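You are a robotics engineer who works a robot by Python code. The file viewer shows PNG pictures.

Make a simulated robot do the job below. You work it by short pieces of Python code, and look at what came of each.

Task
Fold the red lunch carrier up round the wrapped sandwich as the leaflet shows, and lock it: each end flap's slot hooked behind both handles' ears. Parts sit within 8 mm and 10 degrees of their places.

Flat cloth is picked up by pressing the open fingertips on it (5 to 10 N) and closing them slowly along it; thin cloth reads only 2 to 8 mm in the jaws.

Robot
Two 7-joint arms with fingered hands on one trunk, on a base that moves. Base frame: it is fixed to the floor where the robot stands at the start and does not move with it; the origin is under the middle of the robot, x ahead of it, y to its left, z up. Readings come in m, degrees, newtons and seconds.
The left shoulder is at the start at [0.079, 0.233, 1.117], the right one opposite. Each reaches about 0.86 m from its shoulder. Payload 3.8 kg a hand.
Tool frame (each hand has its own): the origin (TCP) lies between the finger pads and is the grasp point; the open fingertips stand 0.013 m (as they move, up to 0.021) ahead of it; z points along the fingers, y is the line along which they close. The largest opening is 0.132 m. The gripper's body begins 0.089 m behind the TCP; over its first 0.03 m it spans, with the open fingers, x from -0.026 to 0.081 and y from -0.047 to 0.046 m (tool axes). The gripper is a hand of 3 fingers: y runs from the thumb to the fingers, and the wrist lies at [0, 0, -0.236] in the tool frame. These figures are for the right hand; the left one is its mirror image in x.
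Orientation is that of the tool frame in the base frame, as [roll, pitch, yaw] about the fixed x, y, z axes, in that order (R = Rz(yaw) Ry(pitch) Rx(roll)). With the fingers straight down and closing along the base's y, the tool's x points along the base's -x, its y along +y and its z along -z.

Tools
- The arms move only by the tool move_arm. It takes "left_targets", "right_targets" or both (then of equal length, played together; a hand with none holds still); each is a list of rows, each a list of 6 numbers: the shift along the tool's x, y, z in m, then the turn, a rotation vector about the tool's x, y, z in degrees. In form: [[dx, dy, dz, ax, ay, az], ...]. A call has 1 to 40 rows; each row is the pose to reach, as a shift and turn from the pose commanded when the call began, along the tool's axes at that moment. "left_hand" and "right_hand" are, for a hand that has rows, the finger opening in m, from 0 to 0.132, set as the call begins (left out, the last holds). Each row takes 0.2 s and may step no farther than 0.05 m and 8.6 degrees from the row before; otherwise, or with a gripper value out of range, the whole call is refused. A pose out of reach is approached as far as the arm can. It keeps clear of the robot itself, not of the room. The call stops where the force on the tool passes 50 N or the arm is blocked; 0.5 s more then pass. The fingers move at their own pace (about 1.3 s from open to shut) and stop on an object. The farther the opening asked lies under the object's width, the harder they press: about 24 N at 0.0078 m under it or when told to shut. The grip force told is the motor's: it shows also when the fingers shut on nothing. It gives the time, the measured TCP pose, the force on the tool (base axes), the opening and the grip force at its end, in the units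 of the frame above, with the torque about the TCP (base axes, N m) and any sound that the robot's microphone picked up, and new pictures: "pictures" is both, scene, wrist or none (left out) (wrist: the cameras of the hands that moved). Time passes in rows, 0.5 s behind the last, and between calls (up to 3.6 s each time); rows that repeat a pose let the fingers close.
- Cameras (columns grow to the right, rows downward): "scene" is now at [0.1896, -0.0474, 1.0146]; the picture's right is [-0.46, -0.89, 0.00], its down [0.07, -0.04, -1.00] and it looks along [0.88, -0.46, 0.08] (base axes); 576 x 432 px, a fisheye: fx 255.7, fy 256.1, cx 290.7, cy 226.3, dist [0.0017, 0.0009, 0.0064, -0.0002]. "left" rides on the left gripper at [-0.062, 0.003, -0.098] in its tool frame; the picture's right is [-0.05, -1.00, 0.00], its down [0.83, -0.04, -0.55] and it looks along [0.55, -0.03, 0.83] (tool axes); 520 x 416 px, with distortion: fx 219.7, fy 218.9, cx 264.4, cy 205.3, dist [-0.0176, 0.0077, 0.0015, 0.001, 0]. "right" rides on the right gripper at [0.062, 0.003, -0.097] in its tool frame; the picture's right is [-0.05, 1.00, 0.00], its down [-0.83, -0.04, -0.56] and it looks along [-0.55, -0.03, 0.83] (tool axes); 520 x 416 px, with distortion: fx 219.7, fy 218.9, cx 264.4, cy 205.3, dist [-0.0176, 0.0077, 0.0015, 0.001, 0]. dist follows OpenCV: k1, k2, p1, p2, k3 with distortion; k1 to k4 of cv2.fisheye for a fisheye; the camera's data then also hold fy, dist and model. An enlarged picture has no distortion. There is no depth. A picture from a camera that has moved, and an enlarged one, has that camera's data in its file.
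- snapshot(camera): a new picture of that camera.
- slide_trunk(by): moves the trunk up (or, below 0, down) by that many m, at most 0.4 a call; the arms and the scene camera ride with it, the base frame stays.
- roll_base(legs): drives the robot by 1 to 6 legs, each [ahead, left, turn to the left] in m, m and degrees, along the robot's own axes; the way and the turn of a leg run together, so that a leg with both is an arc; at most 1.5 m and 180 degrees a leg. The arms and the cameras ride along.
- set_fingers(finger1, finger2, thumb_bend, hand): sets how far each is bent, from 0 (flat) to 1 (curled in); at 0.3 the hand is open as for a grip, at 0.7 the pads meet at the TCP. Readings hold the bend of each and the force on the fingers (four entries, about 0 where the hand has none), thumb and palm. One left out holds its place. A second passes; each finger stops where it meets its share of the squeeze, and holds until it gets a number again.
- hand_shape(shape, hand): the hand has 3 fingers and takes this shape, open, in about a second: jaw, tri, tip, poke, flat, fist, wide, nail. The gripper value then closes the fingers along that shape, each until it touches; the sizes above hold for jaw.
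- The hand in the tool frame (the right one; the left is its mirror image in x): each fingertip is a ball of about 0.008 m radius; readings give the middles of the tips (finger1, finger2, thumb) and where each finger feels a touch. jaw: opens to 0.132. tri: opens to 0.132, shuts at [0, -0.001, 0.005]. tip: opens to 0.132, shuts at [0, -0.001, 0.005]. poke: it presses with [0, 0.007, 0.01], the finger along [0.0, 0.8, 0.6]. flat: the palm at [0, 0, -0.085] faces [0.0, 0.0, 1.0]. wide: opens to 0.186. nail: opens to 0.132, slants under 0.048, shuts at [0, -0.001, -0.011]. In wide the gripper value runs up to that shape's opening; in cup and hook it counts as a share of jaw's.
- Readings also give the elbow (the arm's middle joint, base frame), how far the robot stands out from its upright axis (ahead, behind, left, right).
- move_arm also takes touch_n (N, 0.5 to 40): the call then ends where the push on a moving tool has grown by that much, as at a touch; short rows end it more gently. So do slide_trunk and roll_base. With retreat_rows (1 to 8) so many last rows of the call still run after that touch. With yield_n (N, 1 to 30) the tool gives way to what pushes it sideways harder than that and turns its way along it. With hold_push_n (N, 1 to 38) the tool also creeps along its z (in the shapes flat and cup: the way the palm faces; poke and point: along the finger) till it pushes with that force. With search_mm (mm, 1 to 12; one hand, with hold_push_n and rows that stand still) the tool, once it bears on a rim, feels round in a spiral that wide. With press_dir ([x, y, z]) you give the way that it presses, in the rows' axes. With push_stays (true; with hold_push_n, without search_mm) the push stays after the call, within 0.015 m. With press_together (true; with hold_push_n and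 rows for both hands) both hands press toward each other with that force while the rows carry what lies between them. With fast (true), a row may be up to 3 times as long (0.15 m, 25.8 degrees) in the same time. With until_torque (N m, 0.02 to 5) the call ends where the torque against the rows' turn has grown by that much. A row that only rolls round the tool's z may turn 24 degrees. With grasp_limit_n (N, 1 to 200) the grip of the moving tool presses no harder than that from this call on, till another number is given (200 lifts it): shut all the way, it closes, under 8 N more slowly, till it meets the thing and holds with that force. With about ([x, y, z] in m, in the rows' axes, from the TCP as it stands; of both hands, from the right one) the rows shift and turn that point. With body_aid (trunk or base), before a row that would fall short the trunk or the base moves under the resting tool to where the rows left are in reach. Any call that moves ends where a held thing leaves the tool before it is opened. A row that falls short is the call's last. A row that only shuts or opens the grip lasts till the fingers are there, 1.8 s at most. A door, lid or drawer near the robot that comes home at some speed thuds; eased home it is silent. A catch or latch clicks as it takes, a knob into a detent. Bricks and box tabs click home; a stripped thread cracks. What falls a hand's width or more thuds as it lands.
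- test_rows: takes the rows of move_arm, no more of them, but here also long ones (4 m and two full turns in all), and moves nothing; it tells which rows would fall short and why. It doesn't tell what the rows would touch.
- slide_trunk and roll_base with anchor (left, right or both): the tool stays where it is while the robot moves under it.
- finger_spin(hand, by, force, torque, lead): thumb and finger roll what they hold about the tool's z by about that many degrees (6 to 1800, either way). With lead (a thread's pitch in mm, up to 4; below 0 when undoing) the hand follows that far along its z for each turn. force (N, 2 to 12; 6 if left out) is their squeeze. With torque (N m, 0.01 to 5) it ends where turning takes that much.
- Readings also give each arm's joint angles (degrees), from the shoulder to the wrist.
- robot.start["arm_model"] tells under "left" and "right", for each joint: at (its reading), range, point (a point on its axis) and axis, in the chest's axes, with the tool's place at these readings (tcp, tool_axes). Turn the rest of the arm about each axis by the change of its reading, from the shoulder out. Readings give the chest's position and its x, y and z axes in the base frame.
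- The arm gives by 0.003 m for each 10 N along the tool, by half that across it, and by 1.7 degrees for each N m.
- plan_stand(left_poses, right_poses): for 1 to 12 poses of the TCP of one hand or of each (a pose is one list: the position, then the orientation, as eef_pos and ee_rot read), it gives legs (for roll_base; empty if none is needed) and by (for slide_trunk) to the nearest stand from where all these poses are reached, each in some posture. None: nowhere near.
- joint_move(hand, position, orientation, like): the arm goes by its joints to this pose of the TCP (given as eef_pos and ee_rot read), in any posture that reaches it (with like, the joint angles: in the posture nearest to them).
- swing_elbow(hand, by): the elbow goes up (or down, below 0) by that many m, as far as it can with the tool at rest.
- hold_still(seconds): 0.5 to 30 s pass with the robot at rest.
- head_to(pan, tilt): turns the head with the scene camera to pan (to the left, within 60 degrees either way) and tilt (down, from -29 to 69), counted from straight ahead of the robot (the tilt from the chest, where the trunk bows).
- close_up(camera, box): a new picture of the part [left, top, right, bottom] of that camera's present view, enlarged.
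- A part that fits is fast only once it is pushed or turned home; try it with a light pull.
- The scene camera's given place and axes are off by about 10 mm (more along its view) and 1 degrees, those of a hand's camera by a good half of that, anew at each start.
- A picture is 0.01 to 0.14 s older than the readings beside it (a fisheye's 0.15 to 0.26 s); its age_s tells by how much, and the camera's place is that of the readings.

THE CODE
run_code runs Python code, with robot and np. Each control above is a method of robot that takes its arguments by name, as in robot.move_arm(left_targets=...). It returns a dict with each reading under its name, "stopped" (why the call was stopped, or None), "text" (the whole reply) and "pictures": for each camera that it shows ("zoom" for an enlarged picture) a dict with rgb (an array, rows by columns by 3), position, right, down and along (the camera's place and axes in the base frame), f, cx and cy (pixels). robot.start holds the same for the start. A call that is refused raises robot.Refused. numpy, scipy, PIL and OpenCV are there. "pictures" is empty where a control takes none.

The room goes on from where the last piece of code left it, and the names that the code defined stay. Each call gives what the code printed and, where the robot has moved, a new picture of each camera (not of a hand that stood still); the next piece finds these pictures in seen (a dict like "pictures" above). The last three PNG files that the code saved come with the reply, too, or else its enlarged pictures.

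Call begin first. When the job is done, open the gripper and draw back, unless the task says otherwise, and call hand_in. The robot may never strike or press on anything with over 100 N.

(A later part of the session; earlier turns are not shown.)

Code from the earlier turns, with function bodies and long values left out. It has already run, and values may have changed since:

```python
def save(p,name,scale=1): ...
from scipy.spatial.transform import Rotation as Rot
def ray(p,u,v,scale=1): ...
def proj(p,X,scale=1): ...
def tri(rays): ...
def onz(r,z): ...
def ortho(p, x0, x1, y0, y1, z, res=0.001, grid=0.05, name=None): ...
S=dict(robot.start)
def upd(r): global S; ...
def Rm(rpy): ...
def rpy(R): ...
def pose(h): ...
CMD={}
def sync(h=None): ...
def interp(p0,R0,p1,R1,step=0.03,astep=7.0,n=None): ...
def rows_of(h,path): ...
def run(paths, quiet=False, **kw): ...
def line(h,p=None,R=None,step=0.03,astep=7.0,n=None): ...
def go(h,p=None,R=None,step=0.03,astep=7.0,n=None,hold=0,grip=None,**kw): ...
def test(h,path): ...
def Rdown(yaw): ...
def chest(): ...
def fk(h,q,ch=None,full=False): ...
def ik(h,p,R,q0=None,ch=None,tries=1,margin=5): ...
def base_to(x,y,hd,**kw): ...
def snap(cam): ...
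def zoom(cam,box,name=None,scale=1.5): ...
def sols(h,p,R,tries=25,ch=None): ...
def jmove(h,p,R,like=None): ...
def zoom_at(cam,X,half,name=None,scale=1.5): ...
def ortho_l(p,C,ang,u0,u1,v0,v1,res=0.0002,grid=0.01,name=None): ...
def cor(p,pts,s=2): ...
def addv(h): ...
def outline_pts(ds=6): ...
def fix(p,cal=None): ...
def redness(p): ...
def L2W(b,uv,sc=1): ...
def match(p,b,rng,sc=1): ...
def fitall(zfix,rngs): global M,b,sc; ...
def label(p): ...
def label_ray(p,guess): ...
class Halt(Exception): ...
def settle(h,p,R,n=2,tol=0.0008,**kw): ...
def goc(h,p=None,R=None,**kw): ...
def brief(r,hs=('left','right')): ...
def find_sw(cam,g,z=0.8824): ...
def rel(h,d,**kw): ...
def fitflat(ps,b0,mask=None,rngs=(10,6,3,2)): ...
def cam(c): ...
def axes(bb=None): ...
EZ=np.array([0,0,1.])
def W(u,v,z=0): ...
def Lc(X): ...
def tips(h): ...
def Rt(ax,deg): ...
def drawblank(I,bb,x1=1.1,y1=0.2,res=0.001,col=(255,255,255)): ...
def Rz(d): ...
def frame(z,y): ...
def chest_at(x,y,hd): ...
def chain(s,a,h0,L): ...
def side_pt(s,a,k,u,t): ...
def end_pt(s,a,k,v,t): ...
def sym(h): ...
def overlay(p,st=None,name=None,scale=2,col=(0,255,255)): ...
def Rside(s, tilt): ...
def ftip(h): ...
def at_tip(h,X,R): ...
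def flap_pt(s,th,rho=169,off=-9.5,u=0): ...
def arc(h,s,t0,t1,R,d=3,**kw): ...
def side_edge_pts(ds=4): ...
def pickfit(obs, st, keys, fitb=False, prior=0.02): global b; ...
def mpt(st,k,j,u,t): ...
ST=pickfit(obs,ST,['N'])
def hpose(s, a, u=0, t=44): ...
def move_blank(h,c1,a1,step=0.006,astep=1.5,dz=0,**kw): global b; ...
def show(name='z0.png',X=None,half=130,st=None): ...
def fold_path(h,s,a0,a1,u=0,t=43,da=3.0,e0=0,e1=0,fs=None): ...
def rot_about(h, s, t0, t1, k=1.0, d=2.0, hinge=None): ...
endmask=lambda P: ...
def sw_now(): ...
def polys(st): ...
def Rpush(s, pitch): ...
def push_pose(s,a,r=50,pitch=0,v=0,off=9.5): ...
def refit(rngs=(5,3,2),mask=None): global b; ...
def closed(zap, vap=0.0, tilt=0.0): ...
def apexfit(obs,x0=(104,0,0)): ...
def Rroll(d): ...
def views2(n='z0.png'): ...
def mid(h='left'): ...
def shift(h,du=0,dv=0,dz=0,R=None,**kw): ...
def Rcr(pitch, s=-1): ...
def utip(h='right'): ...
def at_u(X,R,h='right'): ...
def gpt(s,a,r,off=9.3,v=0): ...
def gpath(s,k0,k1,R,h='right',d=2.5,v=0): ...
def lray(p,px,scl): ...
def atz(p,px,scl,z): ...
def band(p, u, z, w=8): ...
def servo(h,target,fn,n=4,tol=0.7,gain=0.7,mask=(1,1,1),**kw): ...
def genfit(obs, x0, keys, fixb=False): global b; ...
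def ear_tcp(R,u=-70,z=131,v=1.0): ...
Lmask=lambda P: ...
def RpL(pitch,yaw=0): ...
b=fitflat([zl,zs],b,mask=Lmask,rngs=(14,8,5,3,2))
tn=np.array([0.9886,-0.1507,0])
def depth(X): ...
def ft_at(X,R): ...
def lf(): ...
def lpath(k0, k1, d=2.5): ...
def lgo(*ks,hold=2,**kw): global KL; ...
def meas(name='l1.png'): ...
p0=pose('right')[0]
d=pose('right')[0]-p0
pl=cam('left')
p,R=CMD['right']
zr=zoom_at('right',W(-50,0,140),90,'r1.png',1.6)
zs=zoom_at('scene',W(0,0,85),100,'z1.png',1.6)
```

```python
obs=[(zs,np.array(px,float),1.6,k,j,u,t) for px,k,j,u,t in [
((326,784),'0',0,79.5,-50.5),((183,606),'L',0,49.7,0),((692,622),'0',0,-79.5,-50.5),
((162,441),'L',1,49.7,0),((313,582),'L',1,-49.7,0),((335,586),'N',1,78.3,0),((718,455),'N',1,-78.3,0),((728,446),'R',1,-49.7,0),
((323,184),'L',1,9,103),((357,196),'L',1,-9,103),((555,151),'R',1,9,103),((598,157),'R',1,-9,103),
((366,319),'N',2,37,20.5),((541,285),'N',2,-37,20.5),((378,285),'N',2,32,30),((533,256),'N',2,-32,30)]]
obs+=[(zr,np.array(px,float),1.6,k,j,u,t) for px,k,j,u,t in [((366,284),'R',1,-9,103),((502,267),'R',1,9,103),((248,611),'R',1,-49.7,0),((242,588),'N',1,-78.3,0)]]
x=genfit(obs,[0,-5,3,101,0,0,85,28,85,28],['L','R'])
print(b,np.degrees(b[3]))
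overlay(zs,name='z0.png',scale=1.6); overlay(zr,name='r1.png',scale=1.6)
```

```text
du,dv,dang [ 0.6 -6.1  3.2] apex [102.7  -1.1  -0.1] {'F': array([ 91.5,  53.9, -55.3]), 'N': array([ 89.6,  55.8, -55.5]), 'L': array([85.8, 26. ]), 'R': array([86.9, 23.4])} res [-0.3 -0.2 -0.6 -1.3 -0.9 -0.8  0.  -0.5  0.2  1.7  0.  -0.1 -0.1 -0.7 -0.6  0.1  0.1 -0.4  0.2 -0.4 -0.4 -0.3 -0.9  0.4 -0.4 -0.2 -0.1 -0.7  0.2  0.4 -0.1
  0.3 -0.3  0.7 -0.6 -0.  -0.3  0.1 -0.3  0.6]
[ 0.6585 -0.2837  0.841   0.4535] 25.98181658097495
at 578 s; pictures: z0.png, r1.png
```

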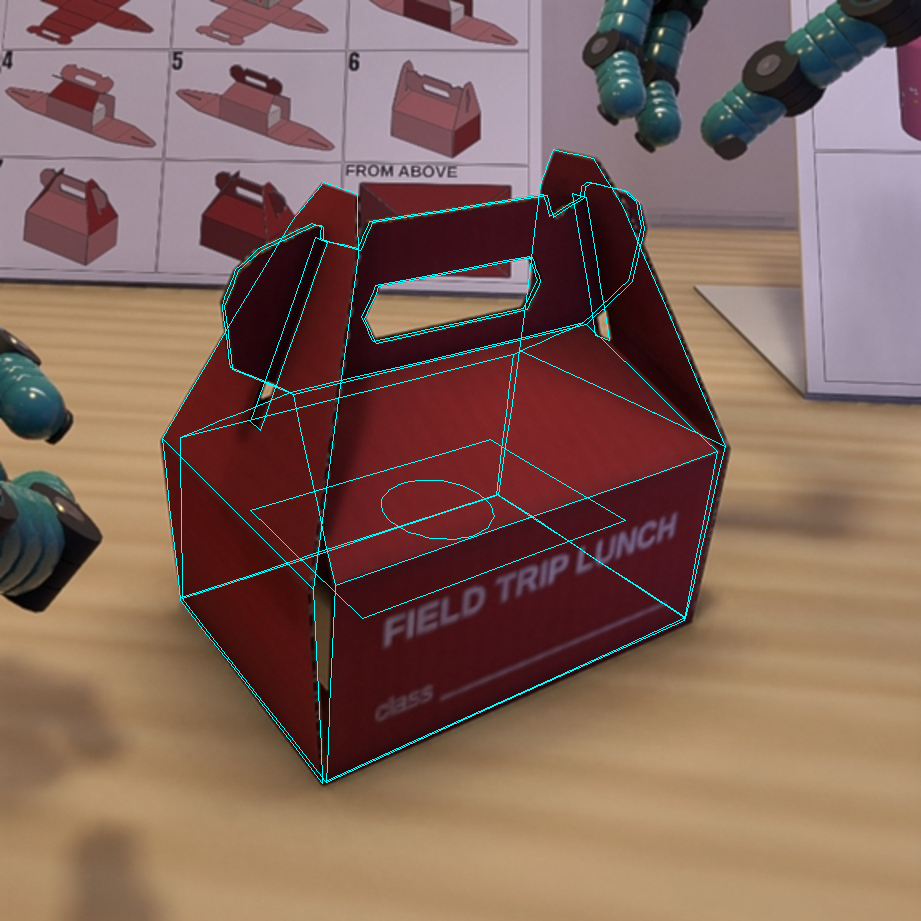

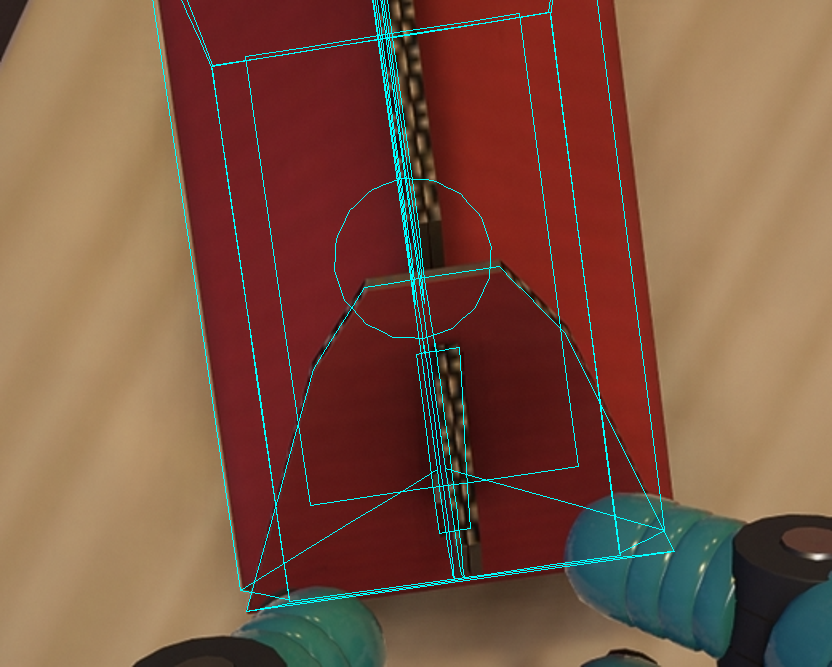

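```python
sync()
def rf():
    t=tips('right'); return Lc(t[np.argmax(np.array(S['right_fingertips'][:2])[:,0])])
def ftr(X,R):
    t=np.array(S['right_fingertips'][:2]); return np.array(X)-R@t[np.argmax(t[:,0])]
print(lf().round(1),rf().round(1))
RR=Rz(-12)@Rpush(-1,60); RL=RpL(40)
print(Rot.from_matrix(RR).as_euler('xyz',degrees=True))
pr1=ftr(W(-112,8,165),RR); pr2=ftr(W(-106,8,60),RR); pr3=ftr(W(-86,8,60),RR)
path=line('right',pr1,RR,step=0.01)+interp(pr1,RR,pr2,RR,0.01,7,None)+interp(pr2,RR,pr3,RR,0.01,7,None)
test('right',path)
e,q=ik('right',pr2,RR)[0]; J=fk('right',q,None,True)[2]; print(round(e,3),np.round(q),np.round(J,3))
for d in [(0.631,-0.570,1.02),(0.70,-0.577,1.02)]:
    pts=np.r_[np.linspace(J[3],J[5],20),np.linspace(J[5],pr2,20)]; print('stand dist',np.linalg.norm(pts-d,axis=1).min())
pl1=ft_at(W(125,8,60),RL); pl2=ft_at(W(86,8,60),RL)
test('left',line('left',pl1,RL,step=0.01)+interp(pl1,RL,pl2,RL,0.01,7,None))
e,q=ik('left',pl1,RL)[0]; J=fk('left',q,None,True)[2]
pts=np.r_[np.linspace(J[3],J[5],20),np.linspace(J[5],pl1,20)]; print('bottle dist',np.linalg.norm(pts[:,:2]-(0.68,0.033),axis=1).min())
```

```text
[146.1 -14.4 124.5] [-88.4  18.9 179.8]
[180.     -30.     103.9818]
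every row is in reach
right fingertips at the last pose, as now bent (base frame): [[0.702, -0.358, 0.901], [0.707, -0.378, 0.889], [0.667, -0.378, 0.896]]
0.758 [  61.   44.  -36.   63.  -90.   91. -167.] [[ 0.145 -0.384  1.182]
 [ 0.167 -0.449  1.19 ]
 [ 0.242 -0.499  1.155]
 [ 0.434 -0.597  1.083]
 [ 0.533 -0.583  1.082]
 [ 0.717 -0.503  1.108]
 [ 0.712 -0.477  1.059]]
stand dist 0.08691841731819791
stand dist 0.10601148817224598
every row is in reach
left fingertips at the last pose, as now bent (base frame): [[0.628, -0.203, 0.899], [0.62, -0.189, 0.881], [0.592, -0.21, 0.891]]
bottle dist 0.16694829656412552
at 578 s; pictures: scene
```

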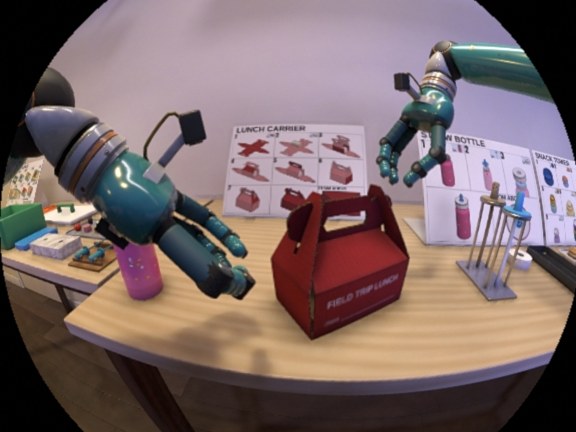

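```python
RR=Rpush(-1,70)@Rz(180)
def rf():
    t=Lc(tips('right')); return t[np.argmax(t[:,0])]
def ftr(X,R):
    t=np.array(S['right_fingertips'][:2]); return np.array(X)-R@t[np.argmin(t[:,0])]
pr2=ftr(W(-106,8,60),RR)
print(S['right_elbow'],S['right_joint angles'],Rot.from_matrix(RR).as_euler('xyz',degrees=True))
for m,q,e in sols('right',pr2,RR,tries=20)[:10]:
    J=fk('right',q,None,True)[2]; pts=np.r_[np.linspace(J[3],J[5],20),np.linspace(J[5],pr2,20)]
    print(round(m),np.round(q).astype(int).tolist(),e.round(2),[round(np.linalg.norm(pts-d,axis=1).min(),3) for d in [(0.631,-0.570,1.02),(0.70,-0.577,1.02)]])
p,R=CMD['right']; P1=W(-120,0,260); R1=Rz(-5)@Rpush(-1,80)
path=line('right',P1,R1)
for sg in (1,-1):
    pa=path+[(P1,R1@Rz(sg*a)) for a in np.arange(15,181,15)]
    test('right',pa)
```

```text
[0.4619, -0.5901, 1.1778] [80.0, 49.2, -52.0, 57.3, -71.3, 95.6, -171.1] [180.      20.     -64.0182]
37 [94, 38, -109, 39, -39, 76, -15] [ 0.49 -0.51  1.2 ] [np.float64(0.168), np.float64(0.163)]
28 [81, 38, -67, 39, -76, 87, -8] [ 0.48 -0.52  1.15] [np.float64(0.145), np.float64(0.154)]
26 [80, 37, -62, 39, -81, 89, -7] [ 0.48 -0.52  1.15] [np.float64(0.142), np.float64(0.153)]
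11 [101, 7, 136, 38, 80, 88, -47] [ 0.49 -0.38  1.2 ] [np.float64(0.193), np.float64(0.163)]
6 [102, 32, -141, 38, -6, 72, -25] [ 0.49 -0.48  1.23] [np.float64(0.183), np.float64(0.163)]
5 [91, 39, -100, 39, 134, -78, 167] [ 0.49 -0.52  1.19] [np.float64(0.163), np.float64(0.163)]
5 [91, 39, -100, 39, 133, -78, 167] [ 0.49 -0.52  1.19] [np.float64(0.163), np.float64(0.163)]
2 [103, 10, 145, 38, -108, -85, 133] [ 0.49 -0.39  1.21] [np.float64(0.193), np.float64(0.163)]
2 [103, 10, 145, 38, 72, 85, -47] [ 0.49 -0.39  1.21] [np.float64(0.193), np.float64(0.163)]
2 [77, 6, 51, 39, 162, 111, -33] [ 0.48 -0.41  1.1 ] [np.float64(0.166), np.float64(0.163)]
every row is in reach
right fingertips at the last pose, as now bent (base frame): [[0.698, -0.409, 1.094], [0.69, -0.387, 1.098], [0.73, -0.384, 1.097]]
right hand would fall short: row 4, 5, 6, 7, 8, 9, 10, 11, 12, 13, 14, 15 (row 4: joint 7 at its end (1 is at the shoulder); short by 0.0 m and 8.0 degrees; another posture of the arm reaches the last pose; with body_aid the robot looks for a place from which the rows are in reach)
right fingertips at the last pose, as now bent (base frame): [[0.698, -0.409, 1.094], [0.69, -0.387, 1.098], [0.73, -0.384, 1.097]]
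at 578 s; pictures: scene
```

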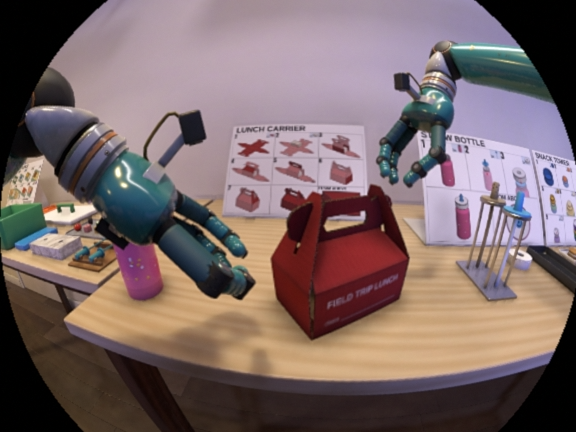

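```python
goc('right',P1,R1)
zr=zoom_at('right',W(-10,0,140),110,'r1.png',1.6)
r=run({'right':[(P1,R1@Rz(a)) for a in np.arange(15,181,15)]})
assert not r['stopped']
goc('right',ftr(W(-116,-8,165),RR),RR,step=0.015,hold=2)
print(rf().round(1),S['right_elbow'])
```

```text
t=580.0
 right: p=[0.7118, -0.3915, 1.1015] rot=[-179.9, -10.0, 110.7] F=[1.2, 0.2, -0.1] gap=0.0229 gf=0.0 q=[95, 48, -59, 57, -82, 105, -166]
t=582.9
 right: p=[0.7123, -0.3914, 1.1009] rot=[-180.0, 9.9, -69.4] F=[0.3, -0.3, -0.1] gap=0.0229 gf=0.0 q=[99, 51, -69, 58, -75, 100, 14]
t=584.7
 right: p=[0.7249, -0.3951, 1.0067] rot=[179.8, 20.1, -64.2] F=[-0.3, 0.0, -0.7] gap=0.0229 gf=0.0 q=[89, 46, -67, 48, -72, 95, -1]
 >> left_mean force: [0.32, 0.59, -0.08]
 >> right_mean force: [0.13, -0.38, 0.21]
[-116.    -7.6  164.8] [0.4748, -0.5567, 1.2087]
at 585 s; pictures: scene, right, r1.png
```

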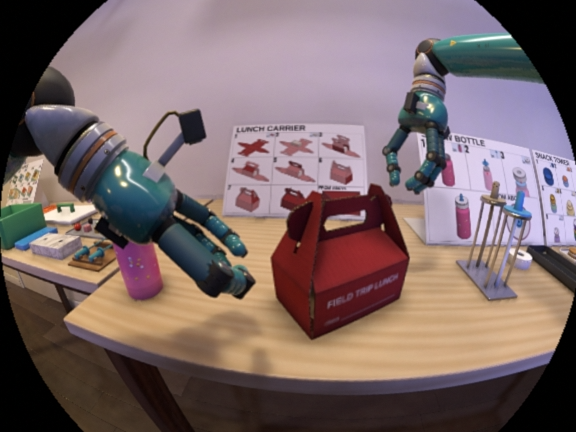

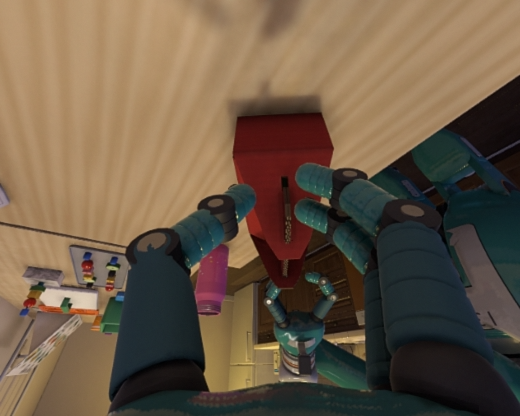

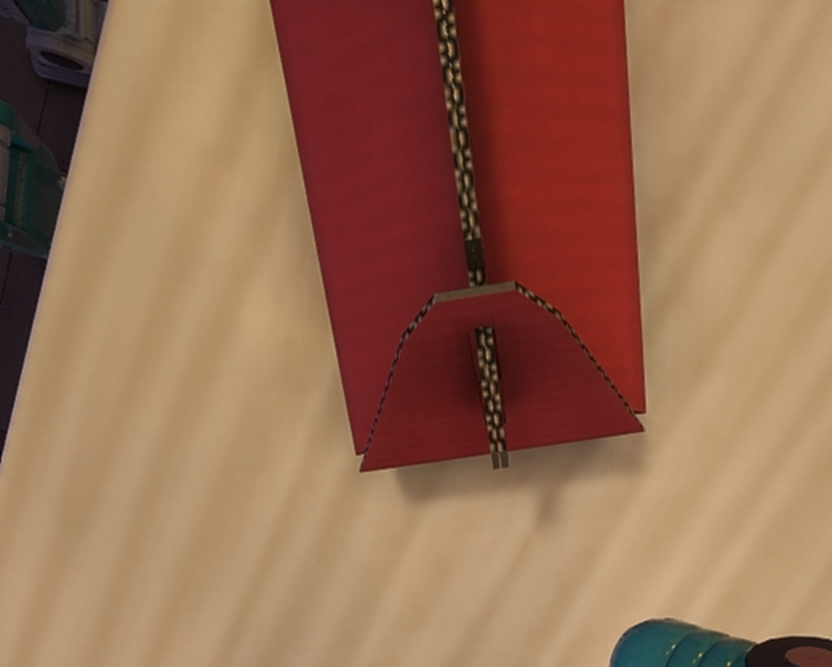

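```python
goc('right',ftr(W(-108,-4,60),RR),RR,step=0.008,hold=1,touch_n=3)
goc('left',ft_at(W(135,-4,62),RL),RL,step=0.015,hold=1)
goc('left',ft_at(W(105,-4,60),RL),RL,step=0.006,hold=2,touch_n=3)
print(lf().round(1),rf().round(1),S['right_elbow'])
zs=show('z0.png',W(0,0,85),120)
overlay(cam('right'),name='r0.png',scale=2); overlay(cam('left'),name='l0.png',scale=2)
```

```text
t=589.9
 right: p=[0.7247, -0.3874, 0.9018] rot=[179.8, 20.0, -64.3] F=[0.0, 0.2, -0.1] gap=0.0229 gf=0.0 q=[80, 42, -69, 46, -74, 86, -5]
t=591.4
 left: p=[0.5799, -0.1715, 0.8858] rot=[179.9, 50.0, 115.8] F=[0.3, -0.9, 0.3] gap=0.0174 gf=0.0 q=[38, 42, -40, 112, -118, 54, -101]
t=593.3
 left: p=[0.5942, -0.1983, 0.8829] rot=[179.9, 49.9, 115.9] F=[-0.5, -0.3, -0.2] gap=0.0174 gf=0.1 q=[42, 37, -42, 108, -120, 55, -100]
 >> left_mean force: [0.11, -0.11, 0.24]
 >> right_mean force: [-0.02, -0.39, -0.1]
[105.   -3.5  57.9] [-109.    -4.2   59.9] [0.4741, -0.5468, 1.157]
at 593 s; pictures: scene, right, left, z0.png, r0.png, l0.png
```

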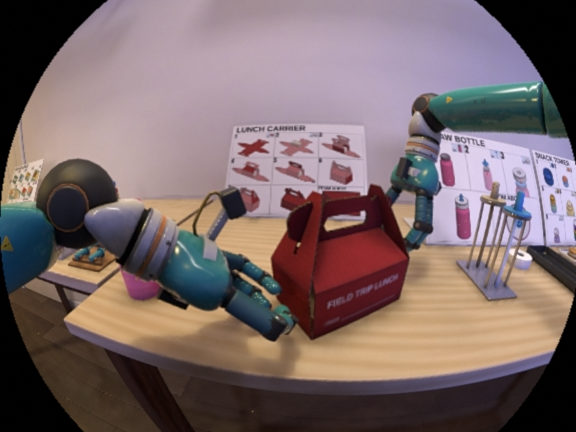

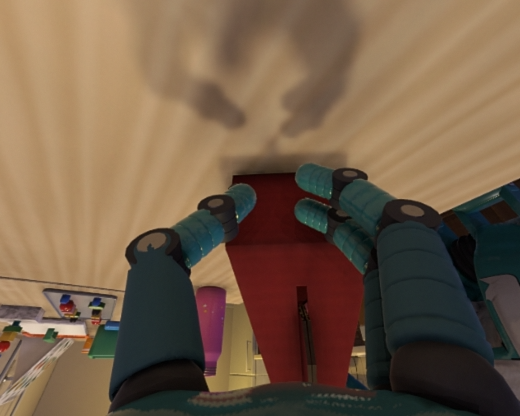

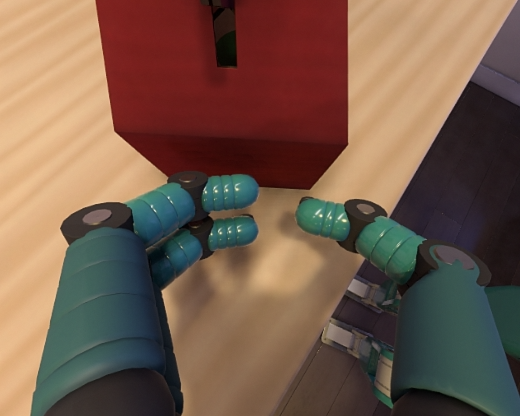

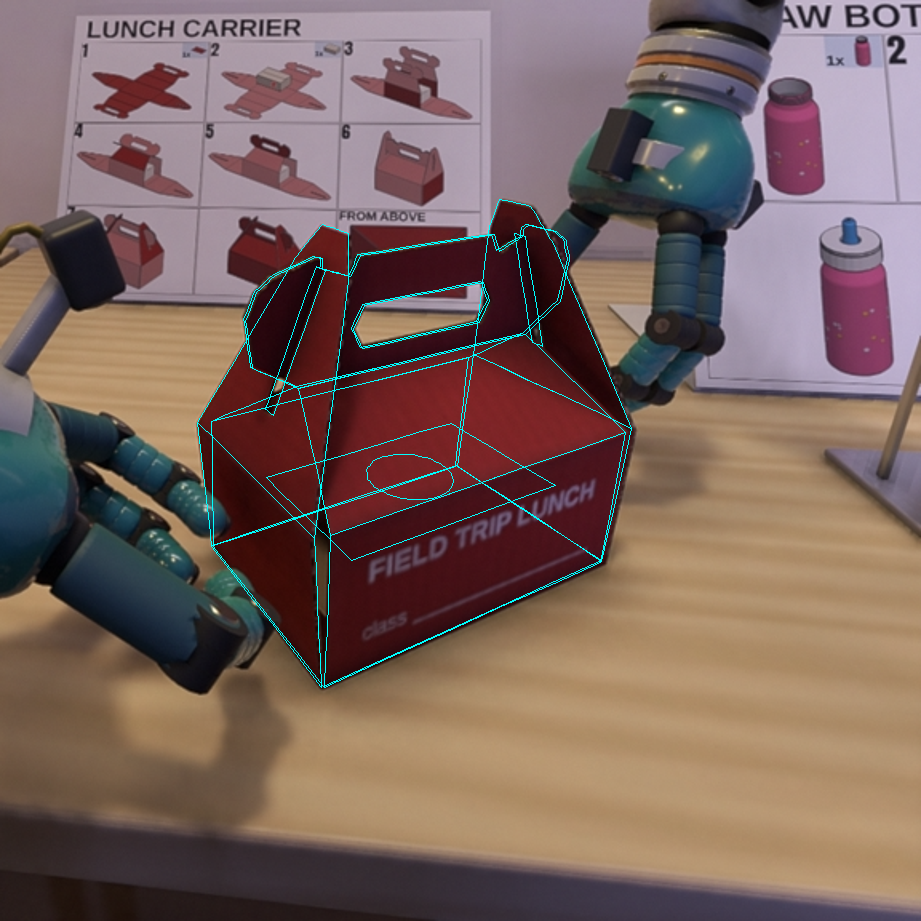

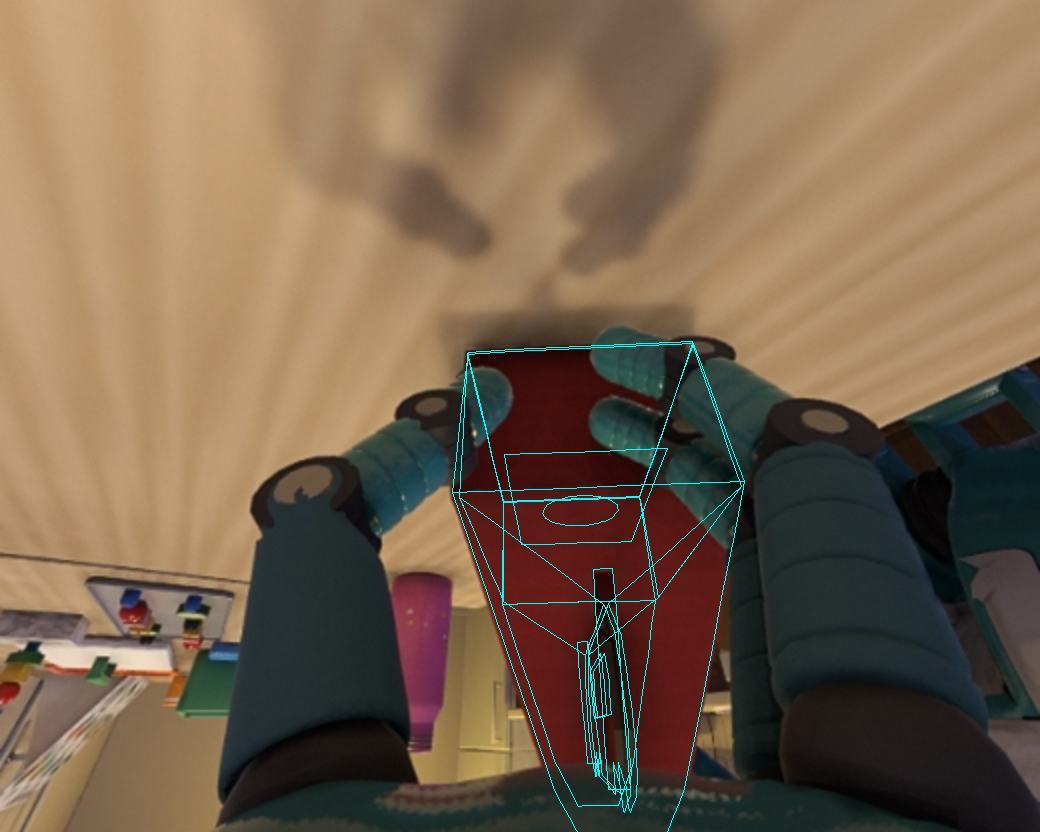

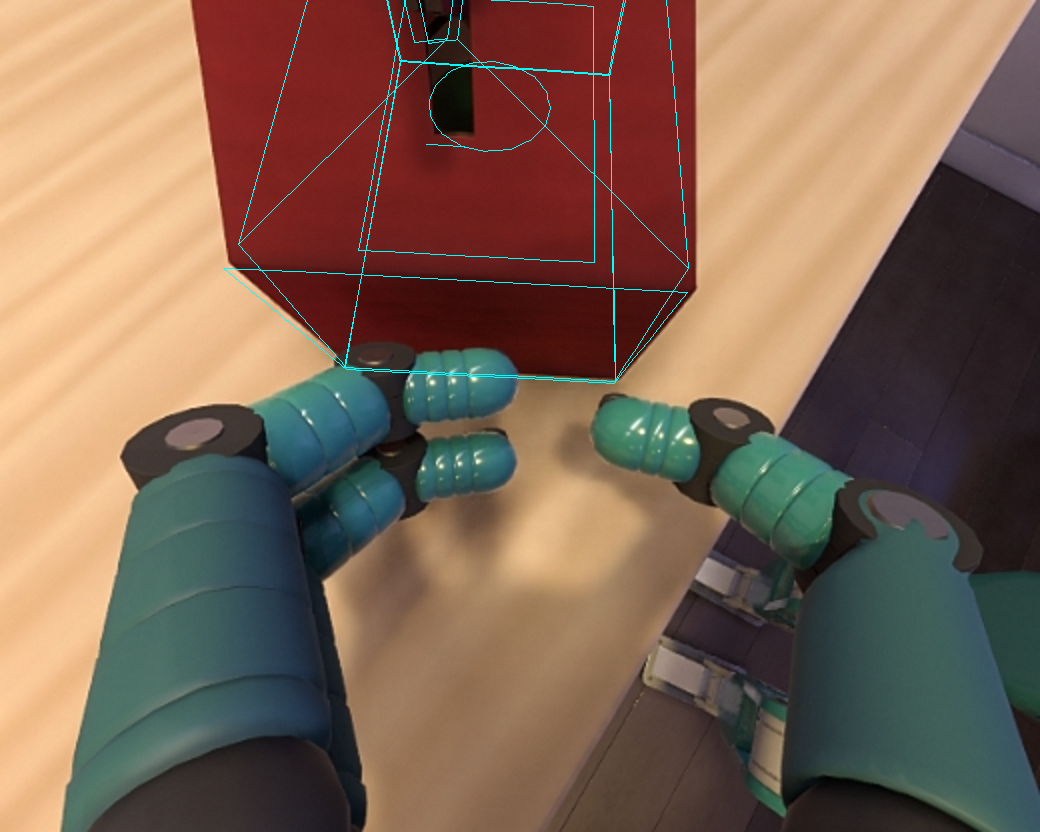

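```python
def both(dl,dr,n=2,hold=3,**kw):
    eu,ev=axes()
    r=run({'left':line('left',CMD['left'][0]-eu*dl/1000,None,n=n),'right':line('right',CMD['right'][0]+eu*dr/1000,None,n=n)} if not hold else
          {h:(lambda P:P+[P[-1]]*hold)(line(h,CMD[h][0]+s*eu*d/1000,None,n=n)) for h,s,d in (('left',-1,dl),('right',1,dr))},quiet=True,**kw)
    fl=np.array(S['left_mean force'])@eu; fr=-np.array(S['right_mean force'])@eu
    print(lf().round(1),rf().round(1),'span',round(lf()[0]-rf()[0],1),'F',round(fl,2),round(fr,2),r['stopped'])
    if r['stopped']: raise Halt('stopped')
    return fl,fr
both(10,14,n=6,touch_n=4)
for i in range(4):
    fl,fr=both(1.2,1.2)
    if (fl+fr)/2>1.8: break
zs=show('z0.png',W(0,0,85),100)
zoom_at('scene',W(0,0,130),60,'z1.png',1.6)
```

```text
[95.  -3.7 57.4] [-93.7  -4.6  60.8] span 188.7 F -0.3 0.31 None
[93.1 -3.5 57.3] [-94.1  -4.8  60.7] span 187.1 F 0.29 -0.1 None
[93.8 -4.8 59.5] [-92.1  -3.4  60.5] span 185.9 F 0.72 0.61 None
[93.4 -4.6 59.5] [-92.5  -4.8  59.3] span 185.9 F 2.67 3.06 None
at 599 s; pictures: scene, right, left, z0.png, z1.png
```

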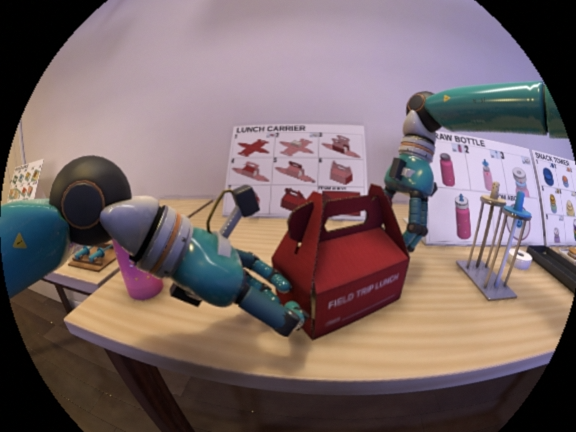

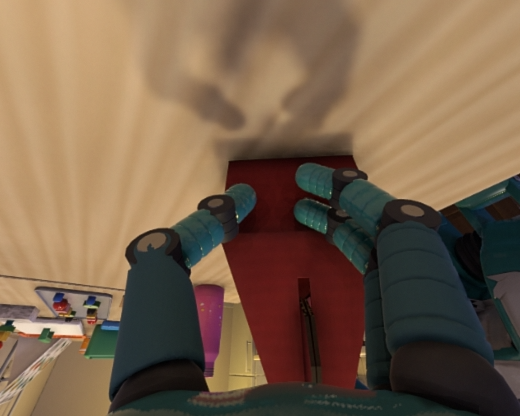

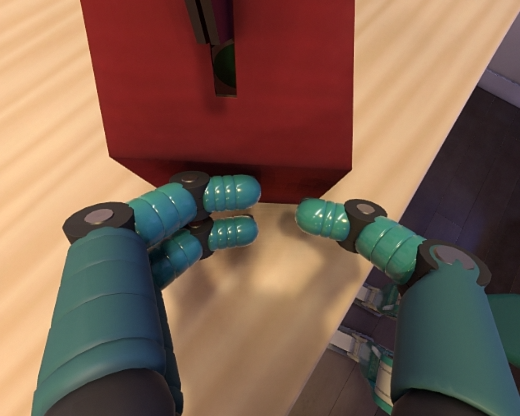

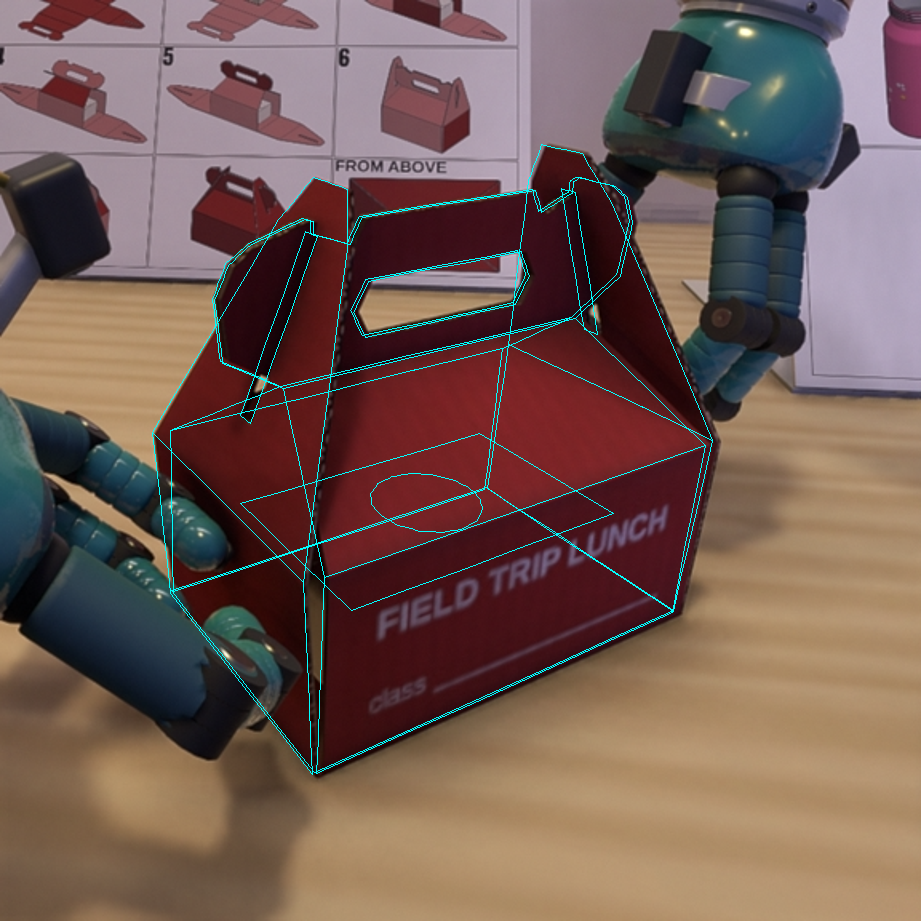

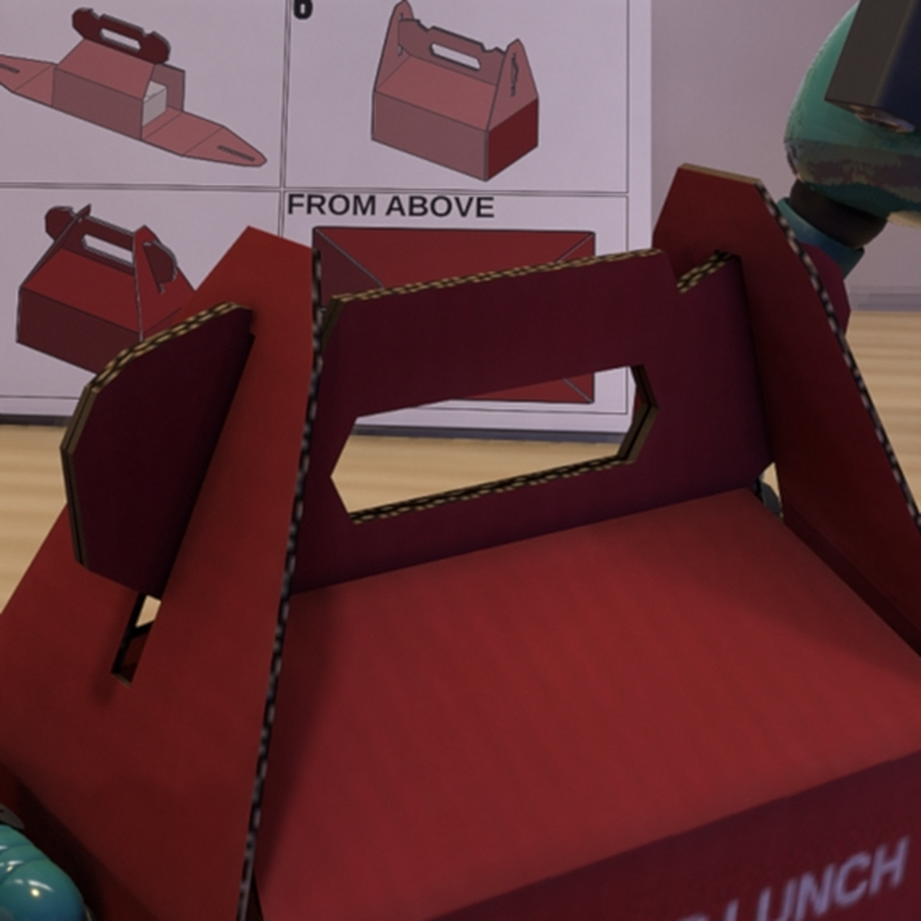

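```python
for i in range(3):
    fl,fr=both(1.0,1.0)
    if (fl+fr)/2>4.5: break
print(S['left_touch'],S['right_touch'])
zs=show('z0.png',W(0,0,85),100)
zoom_at('scene',W(0,0,130),60,'z1.png',1.6)
```

```text
[93.2 -5.1 58.6] [-92.8  -4.4  60.5] span 186.0 F 5.44 4.91 None
[[-0.0162, 0.0095, -0.004], None, None] [None, [-0.0178, 0.0183, 0.0134], None]
at 600 s; pictures: scene, z0.png, z1.png
```

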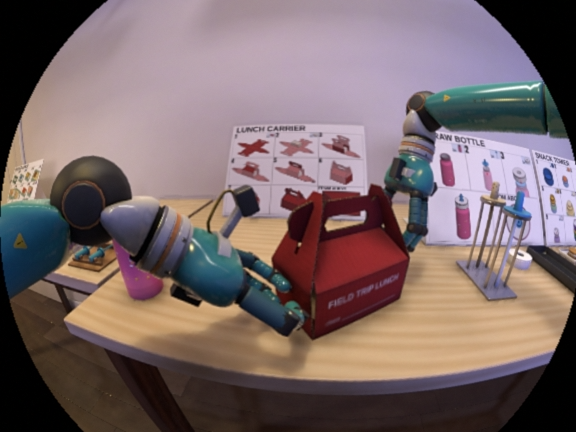

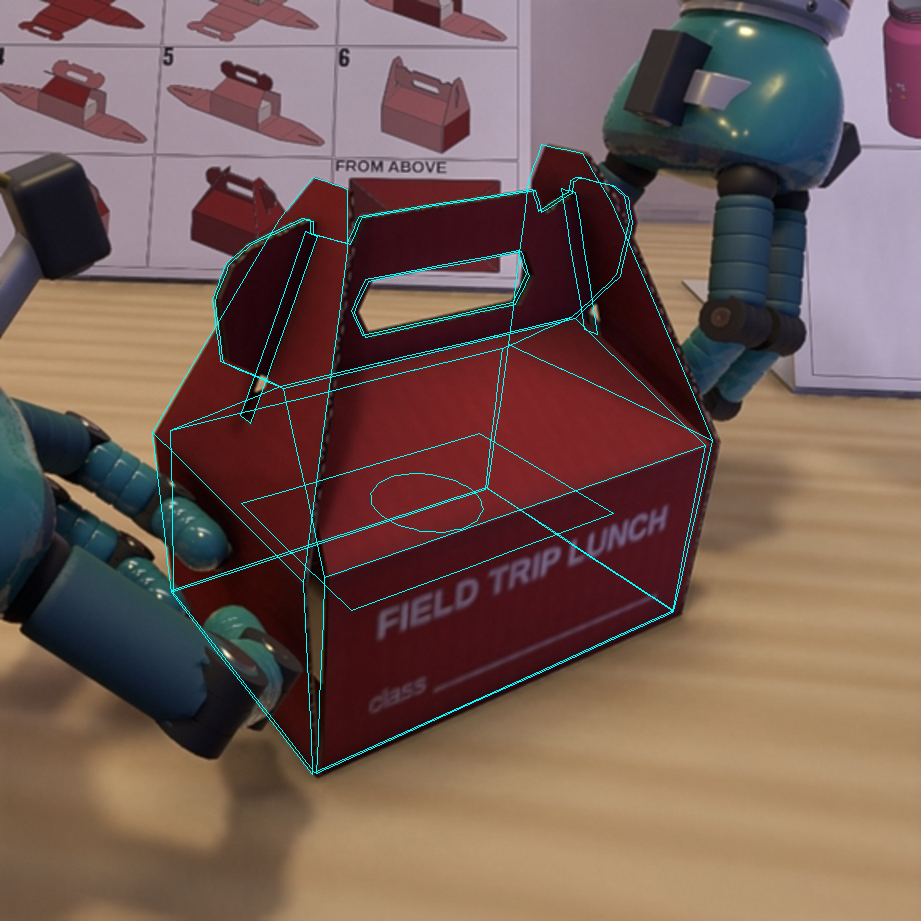

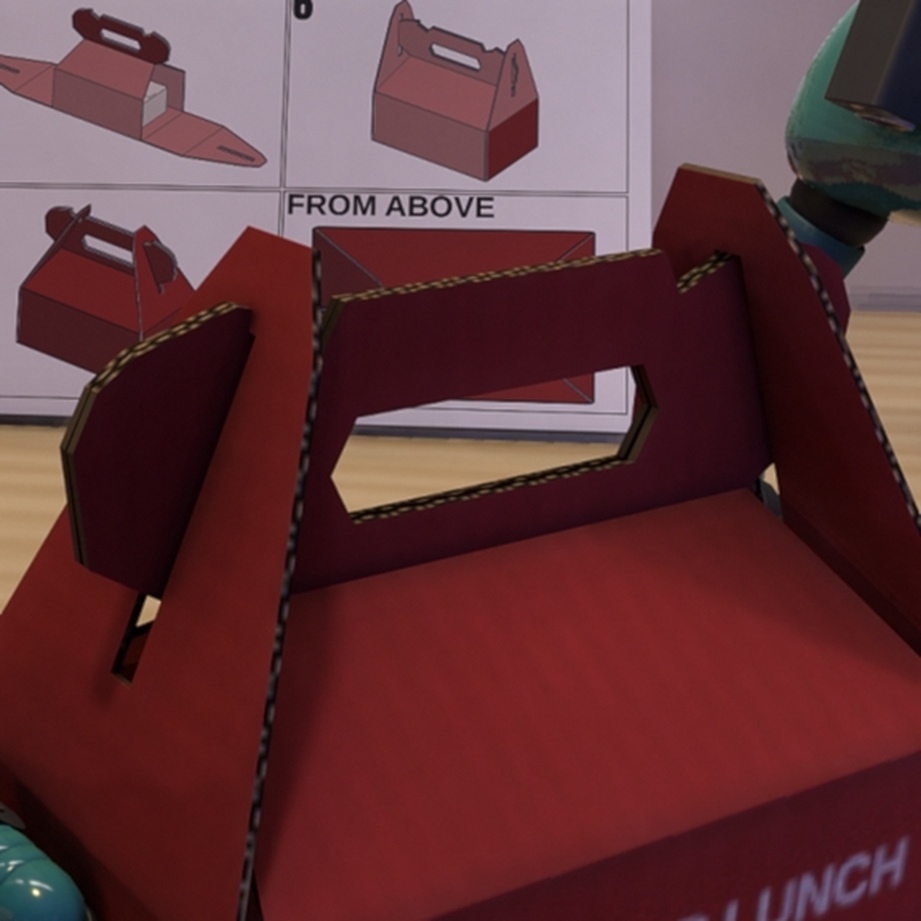

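```python
zoom_at('scene',W(80,-50,45),45,'z0.png',1.6)
both(-4,-4,n=3)
both(-18,-14,n=4)
zoom_at('scene',W(80,-50,45),45,'z1.png',1.6)
zs=zoom_at('scene',W(0,0,85),100,'z2.png',1.6)
```

```text
[93.9 -5.2 57.5] [-92.2  -6.8  59.3] span 186.1 F 0.31 0.05 None
[112.1  -4.3  57.8] [-107.5   -5.8   58.9] span 219.5 F 0.13 -0.07 None
at 603 s; pictures: scene, right, left, z0.png, z1.png, z2.png
```

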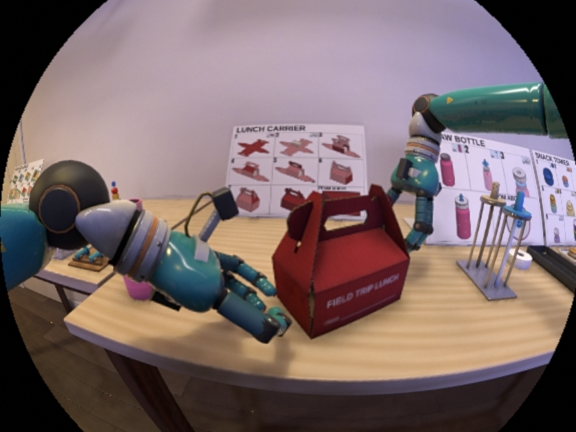

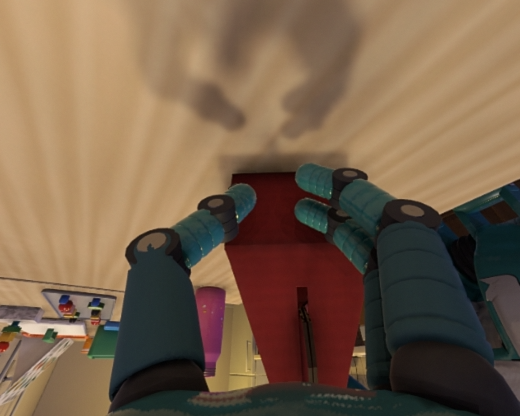

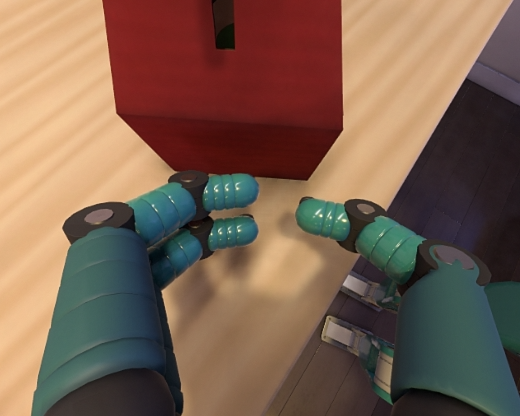

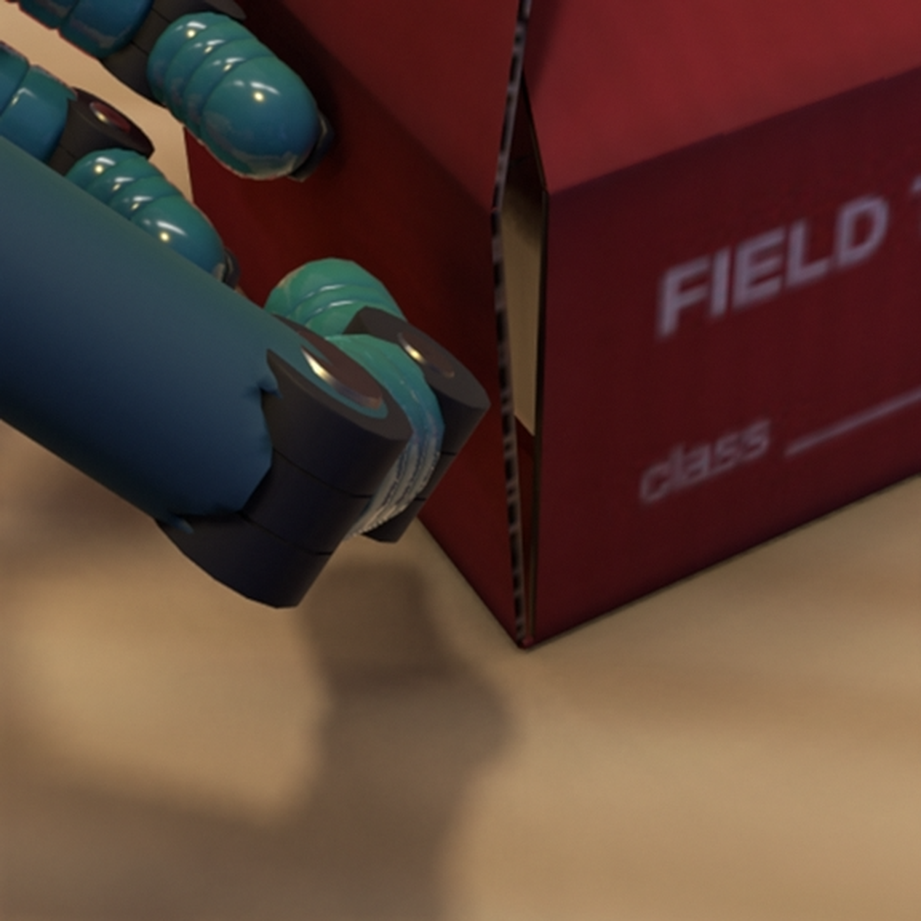

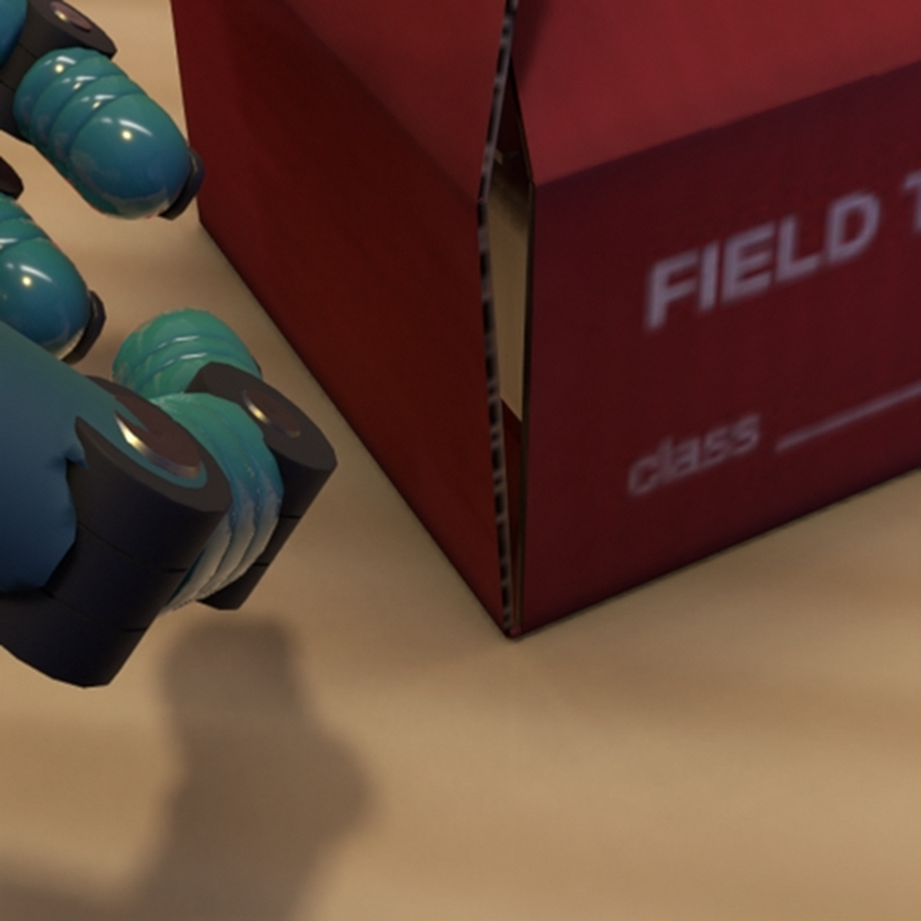

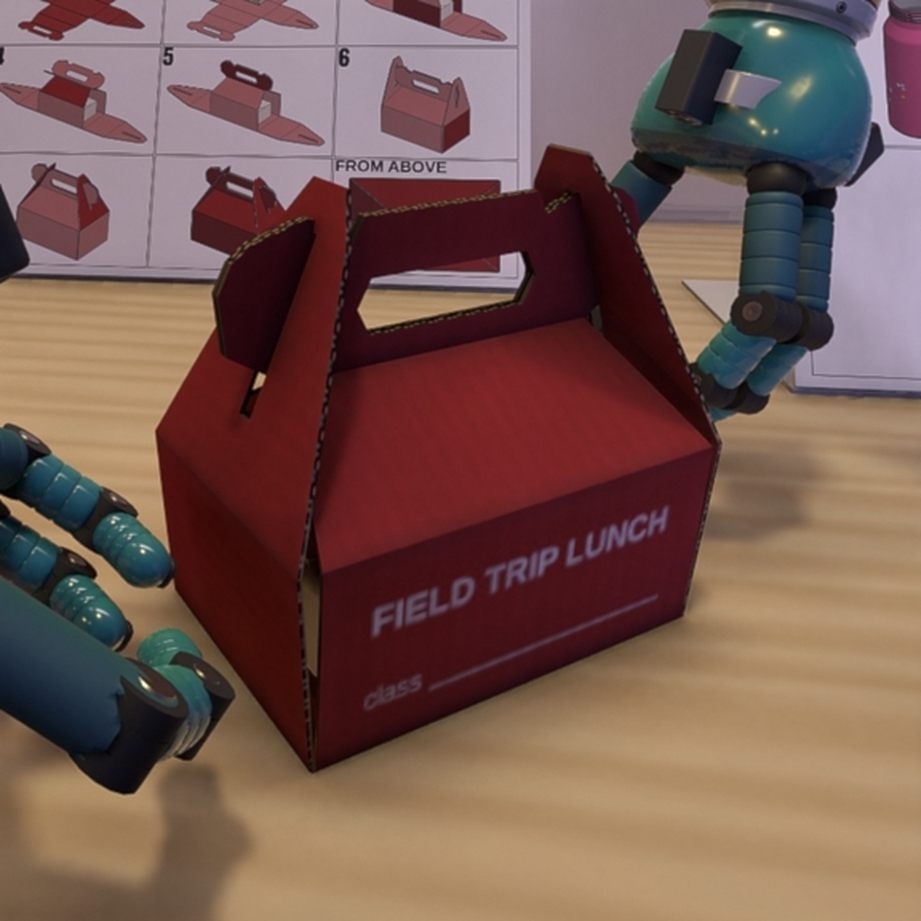

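```python
shift('right',du=-12,step=0.006,hold=0,quiet=True)
shift('right',dz=130,step=0.015,hold=1)
shift('left',du=35,dv=-5,dz=10,step=0.01,hold=0,quiet=True)
shift('left',dz=75,step=0.015,hold=2)
zc=zoom_at('scene',W(75,-45,35),40,'z0.png',1.6)
zl=zoom_at('left',W(58,0,140),70,'l1.png',1.6)
zr=zoom_at('right',W(-58,0,140),60,'r1.png',1.6)
print(lf().round(1),rf().round(1))
```

```text
t=607.1
 right: p=[0.7301, -0.3973, 1.0324] rot=[179.9, 20.1, -64.4] F=[-0.3, -0.3, 0.6] gap=0.0229 gf=0.1 q=[92, 45, -67, 44, -72, 98, -3]
t=609.8
 left: p=[0.571, -0.1641, 0.9689] rot=[-180.0, 49.7, 115.9] F=[0.1, 0.6, 0.6] gap=0.0172 gf=0.1 q=[44, 46, -34, 121, -112, 62, -93]
 >> left_mean force: [-0.47, 0.4, 0.14]
 >> right_mean force: [-0.21, -0.3, 0.32]
[145.5  -9.8 143.1] [-119.9   -4.4  190.3]
at 610 s; pictures: scene, right, left, z0.png, l1.png, r1.png
```

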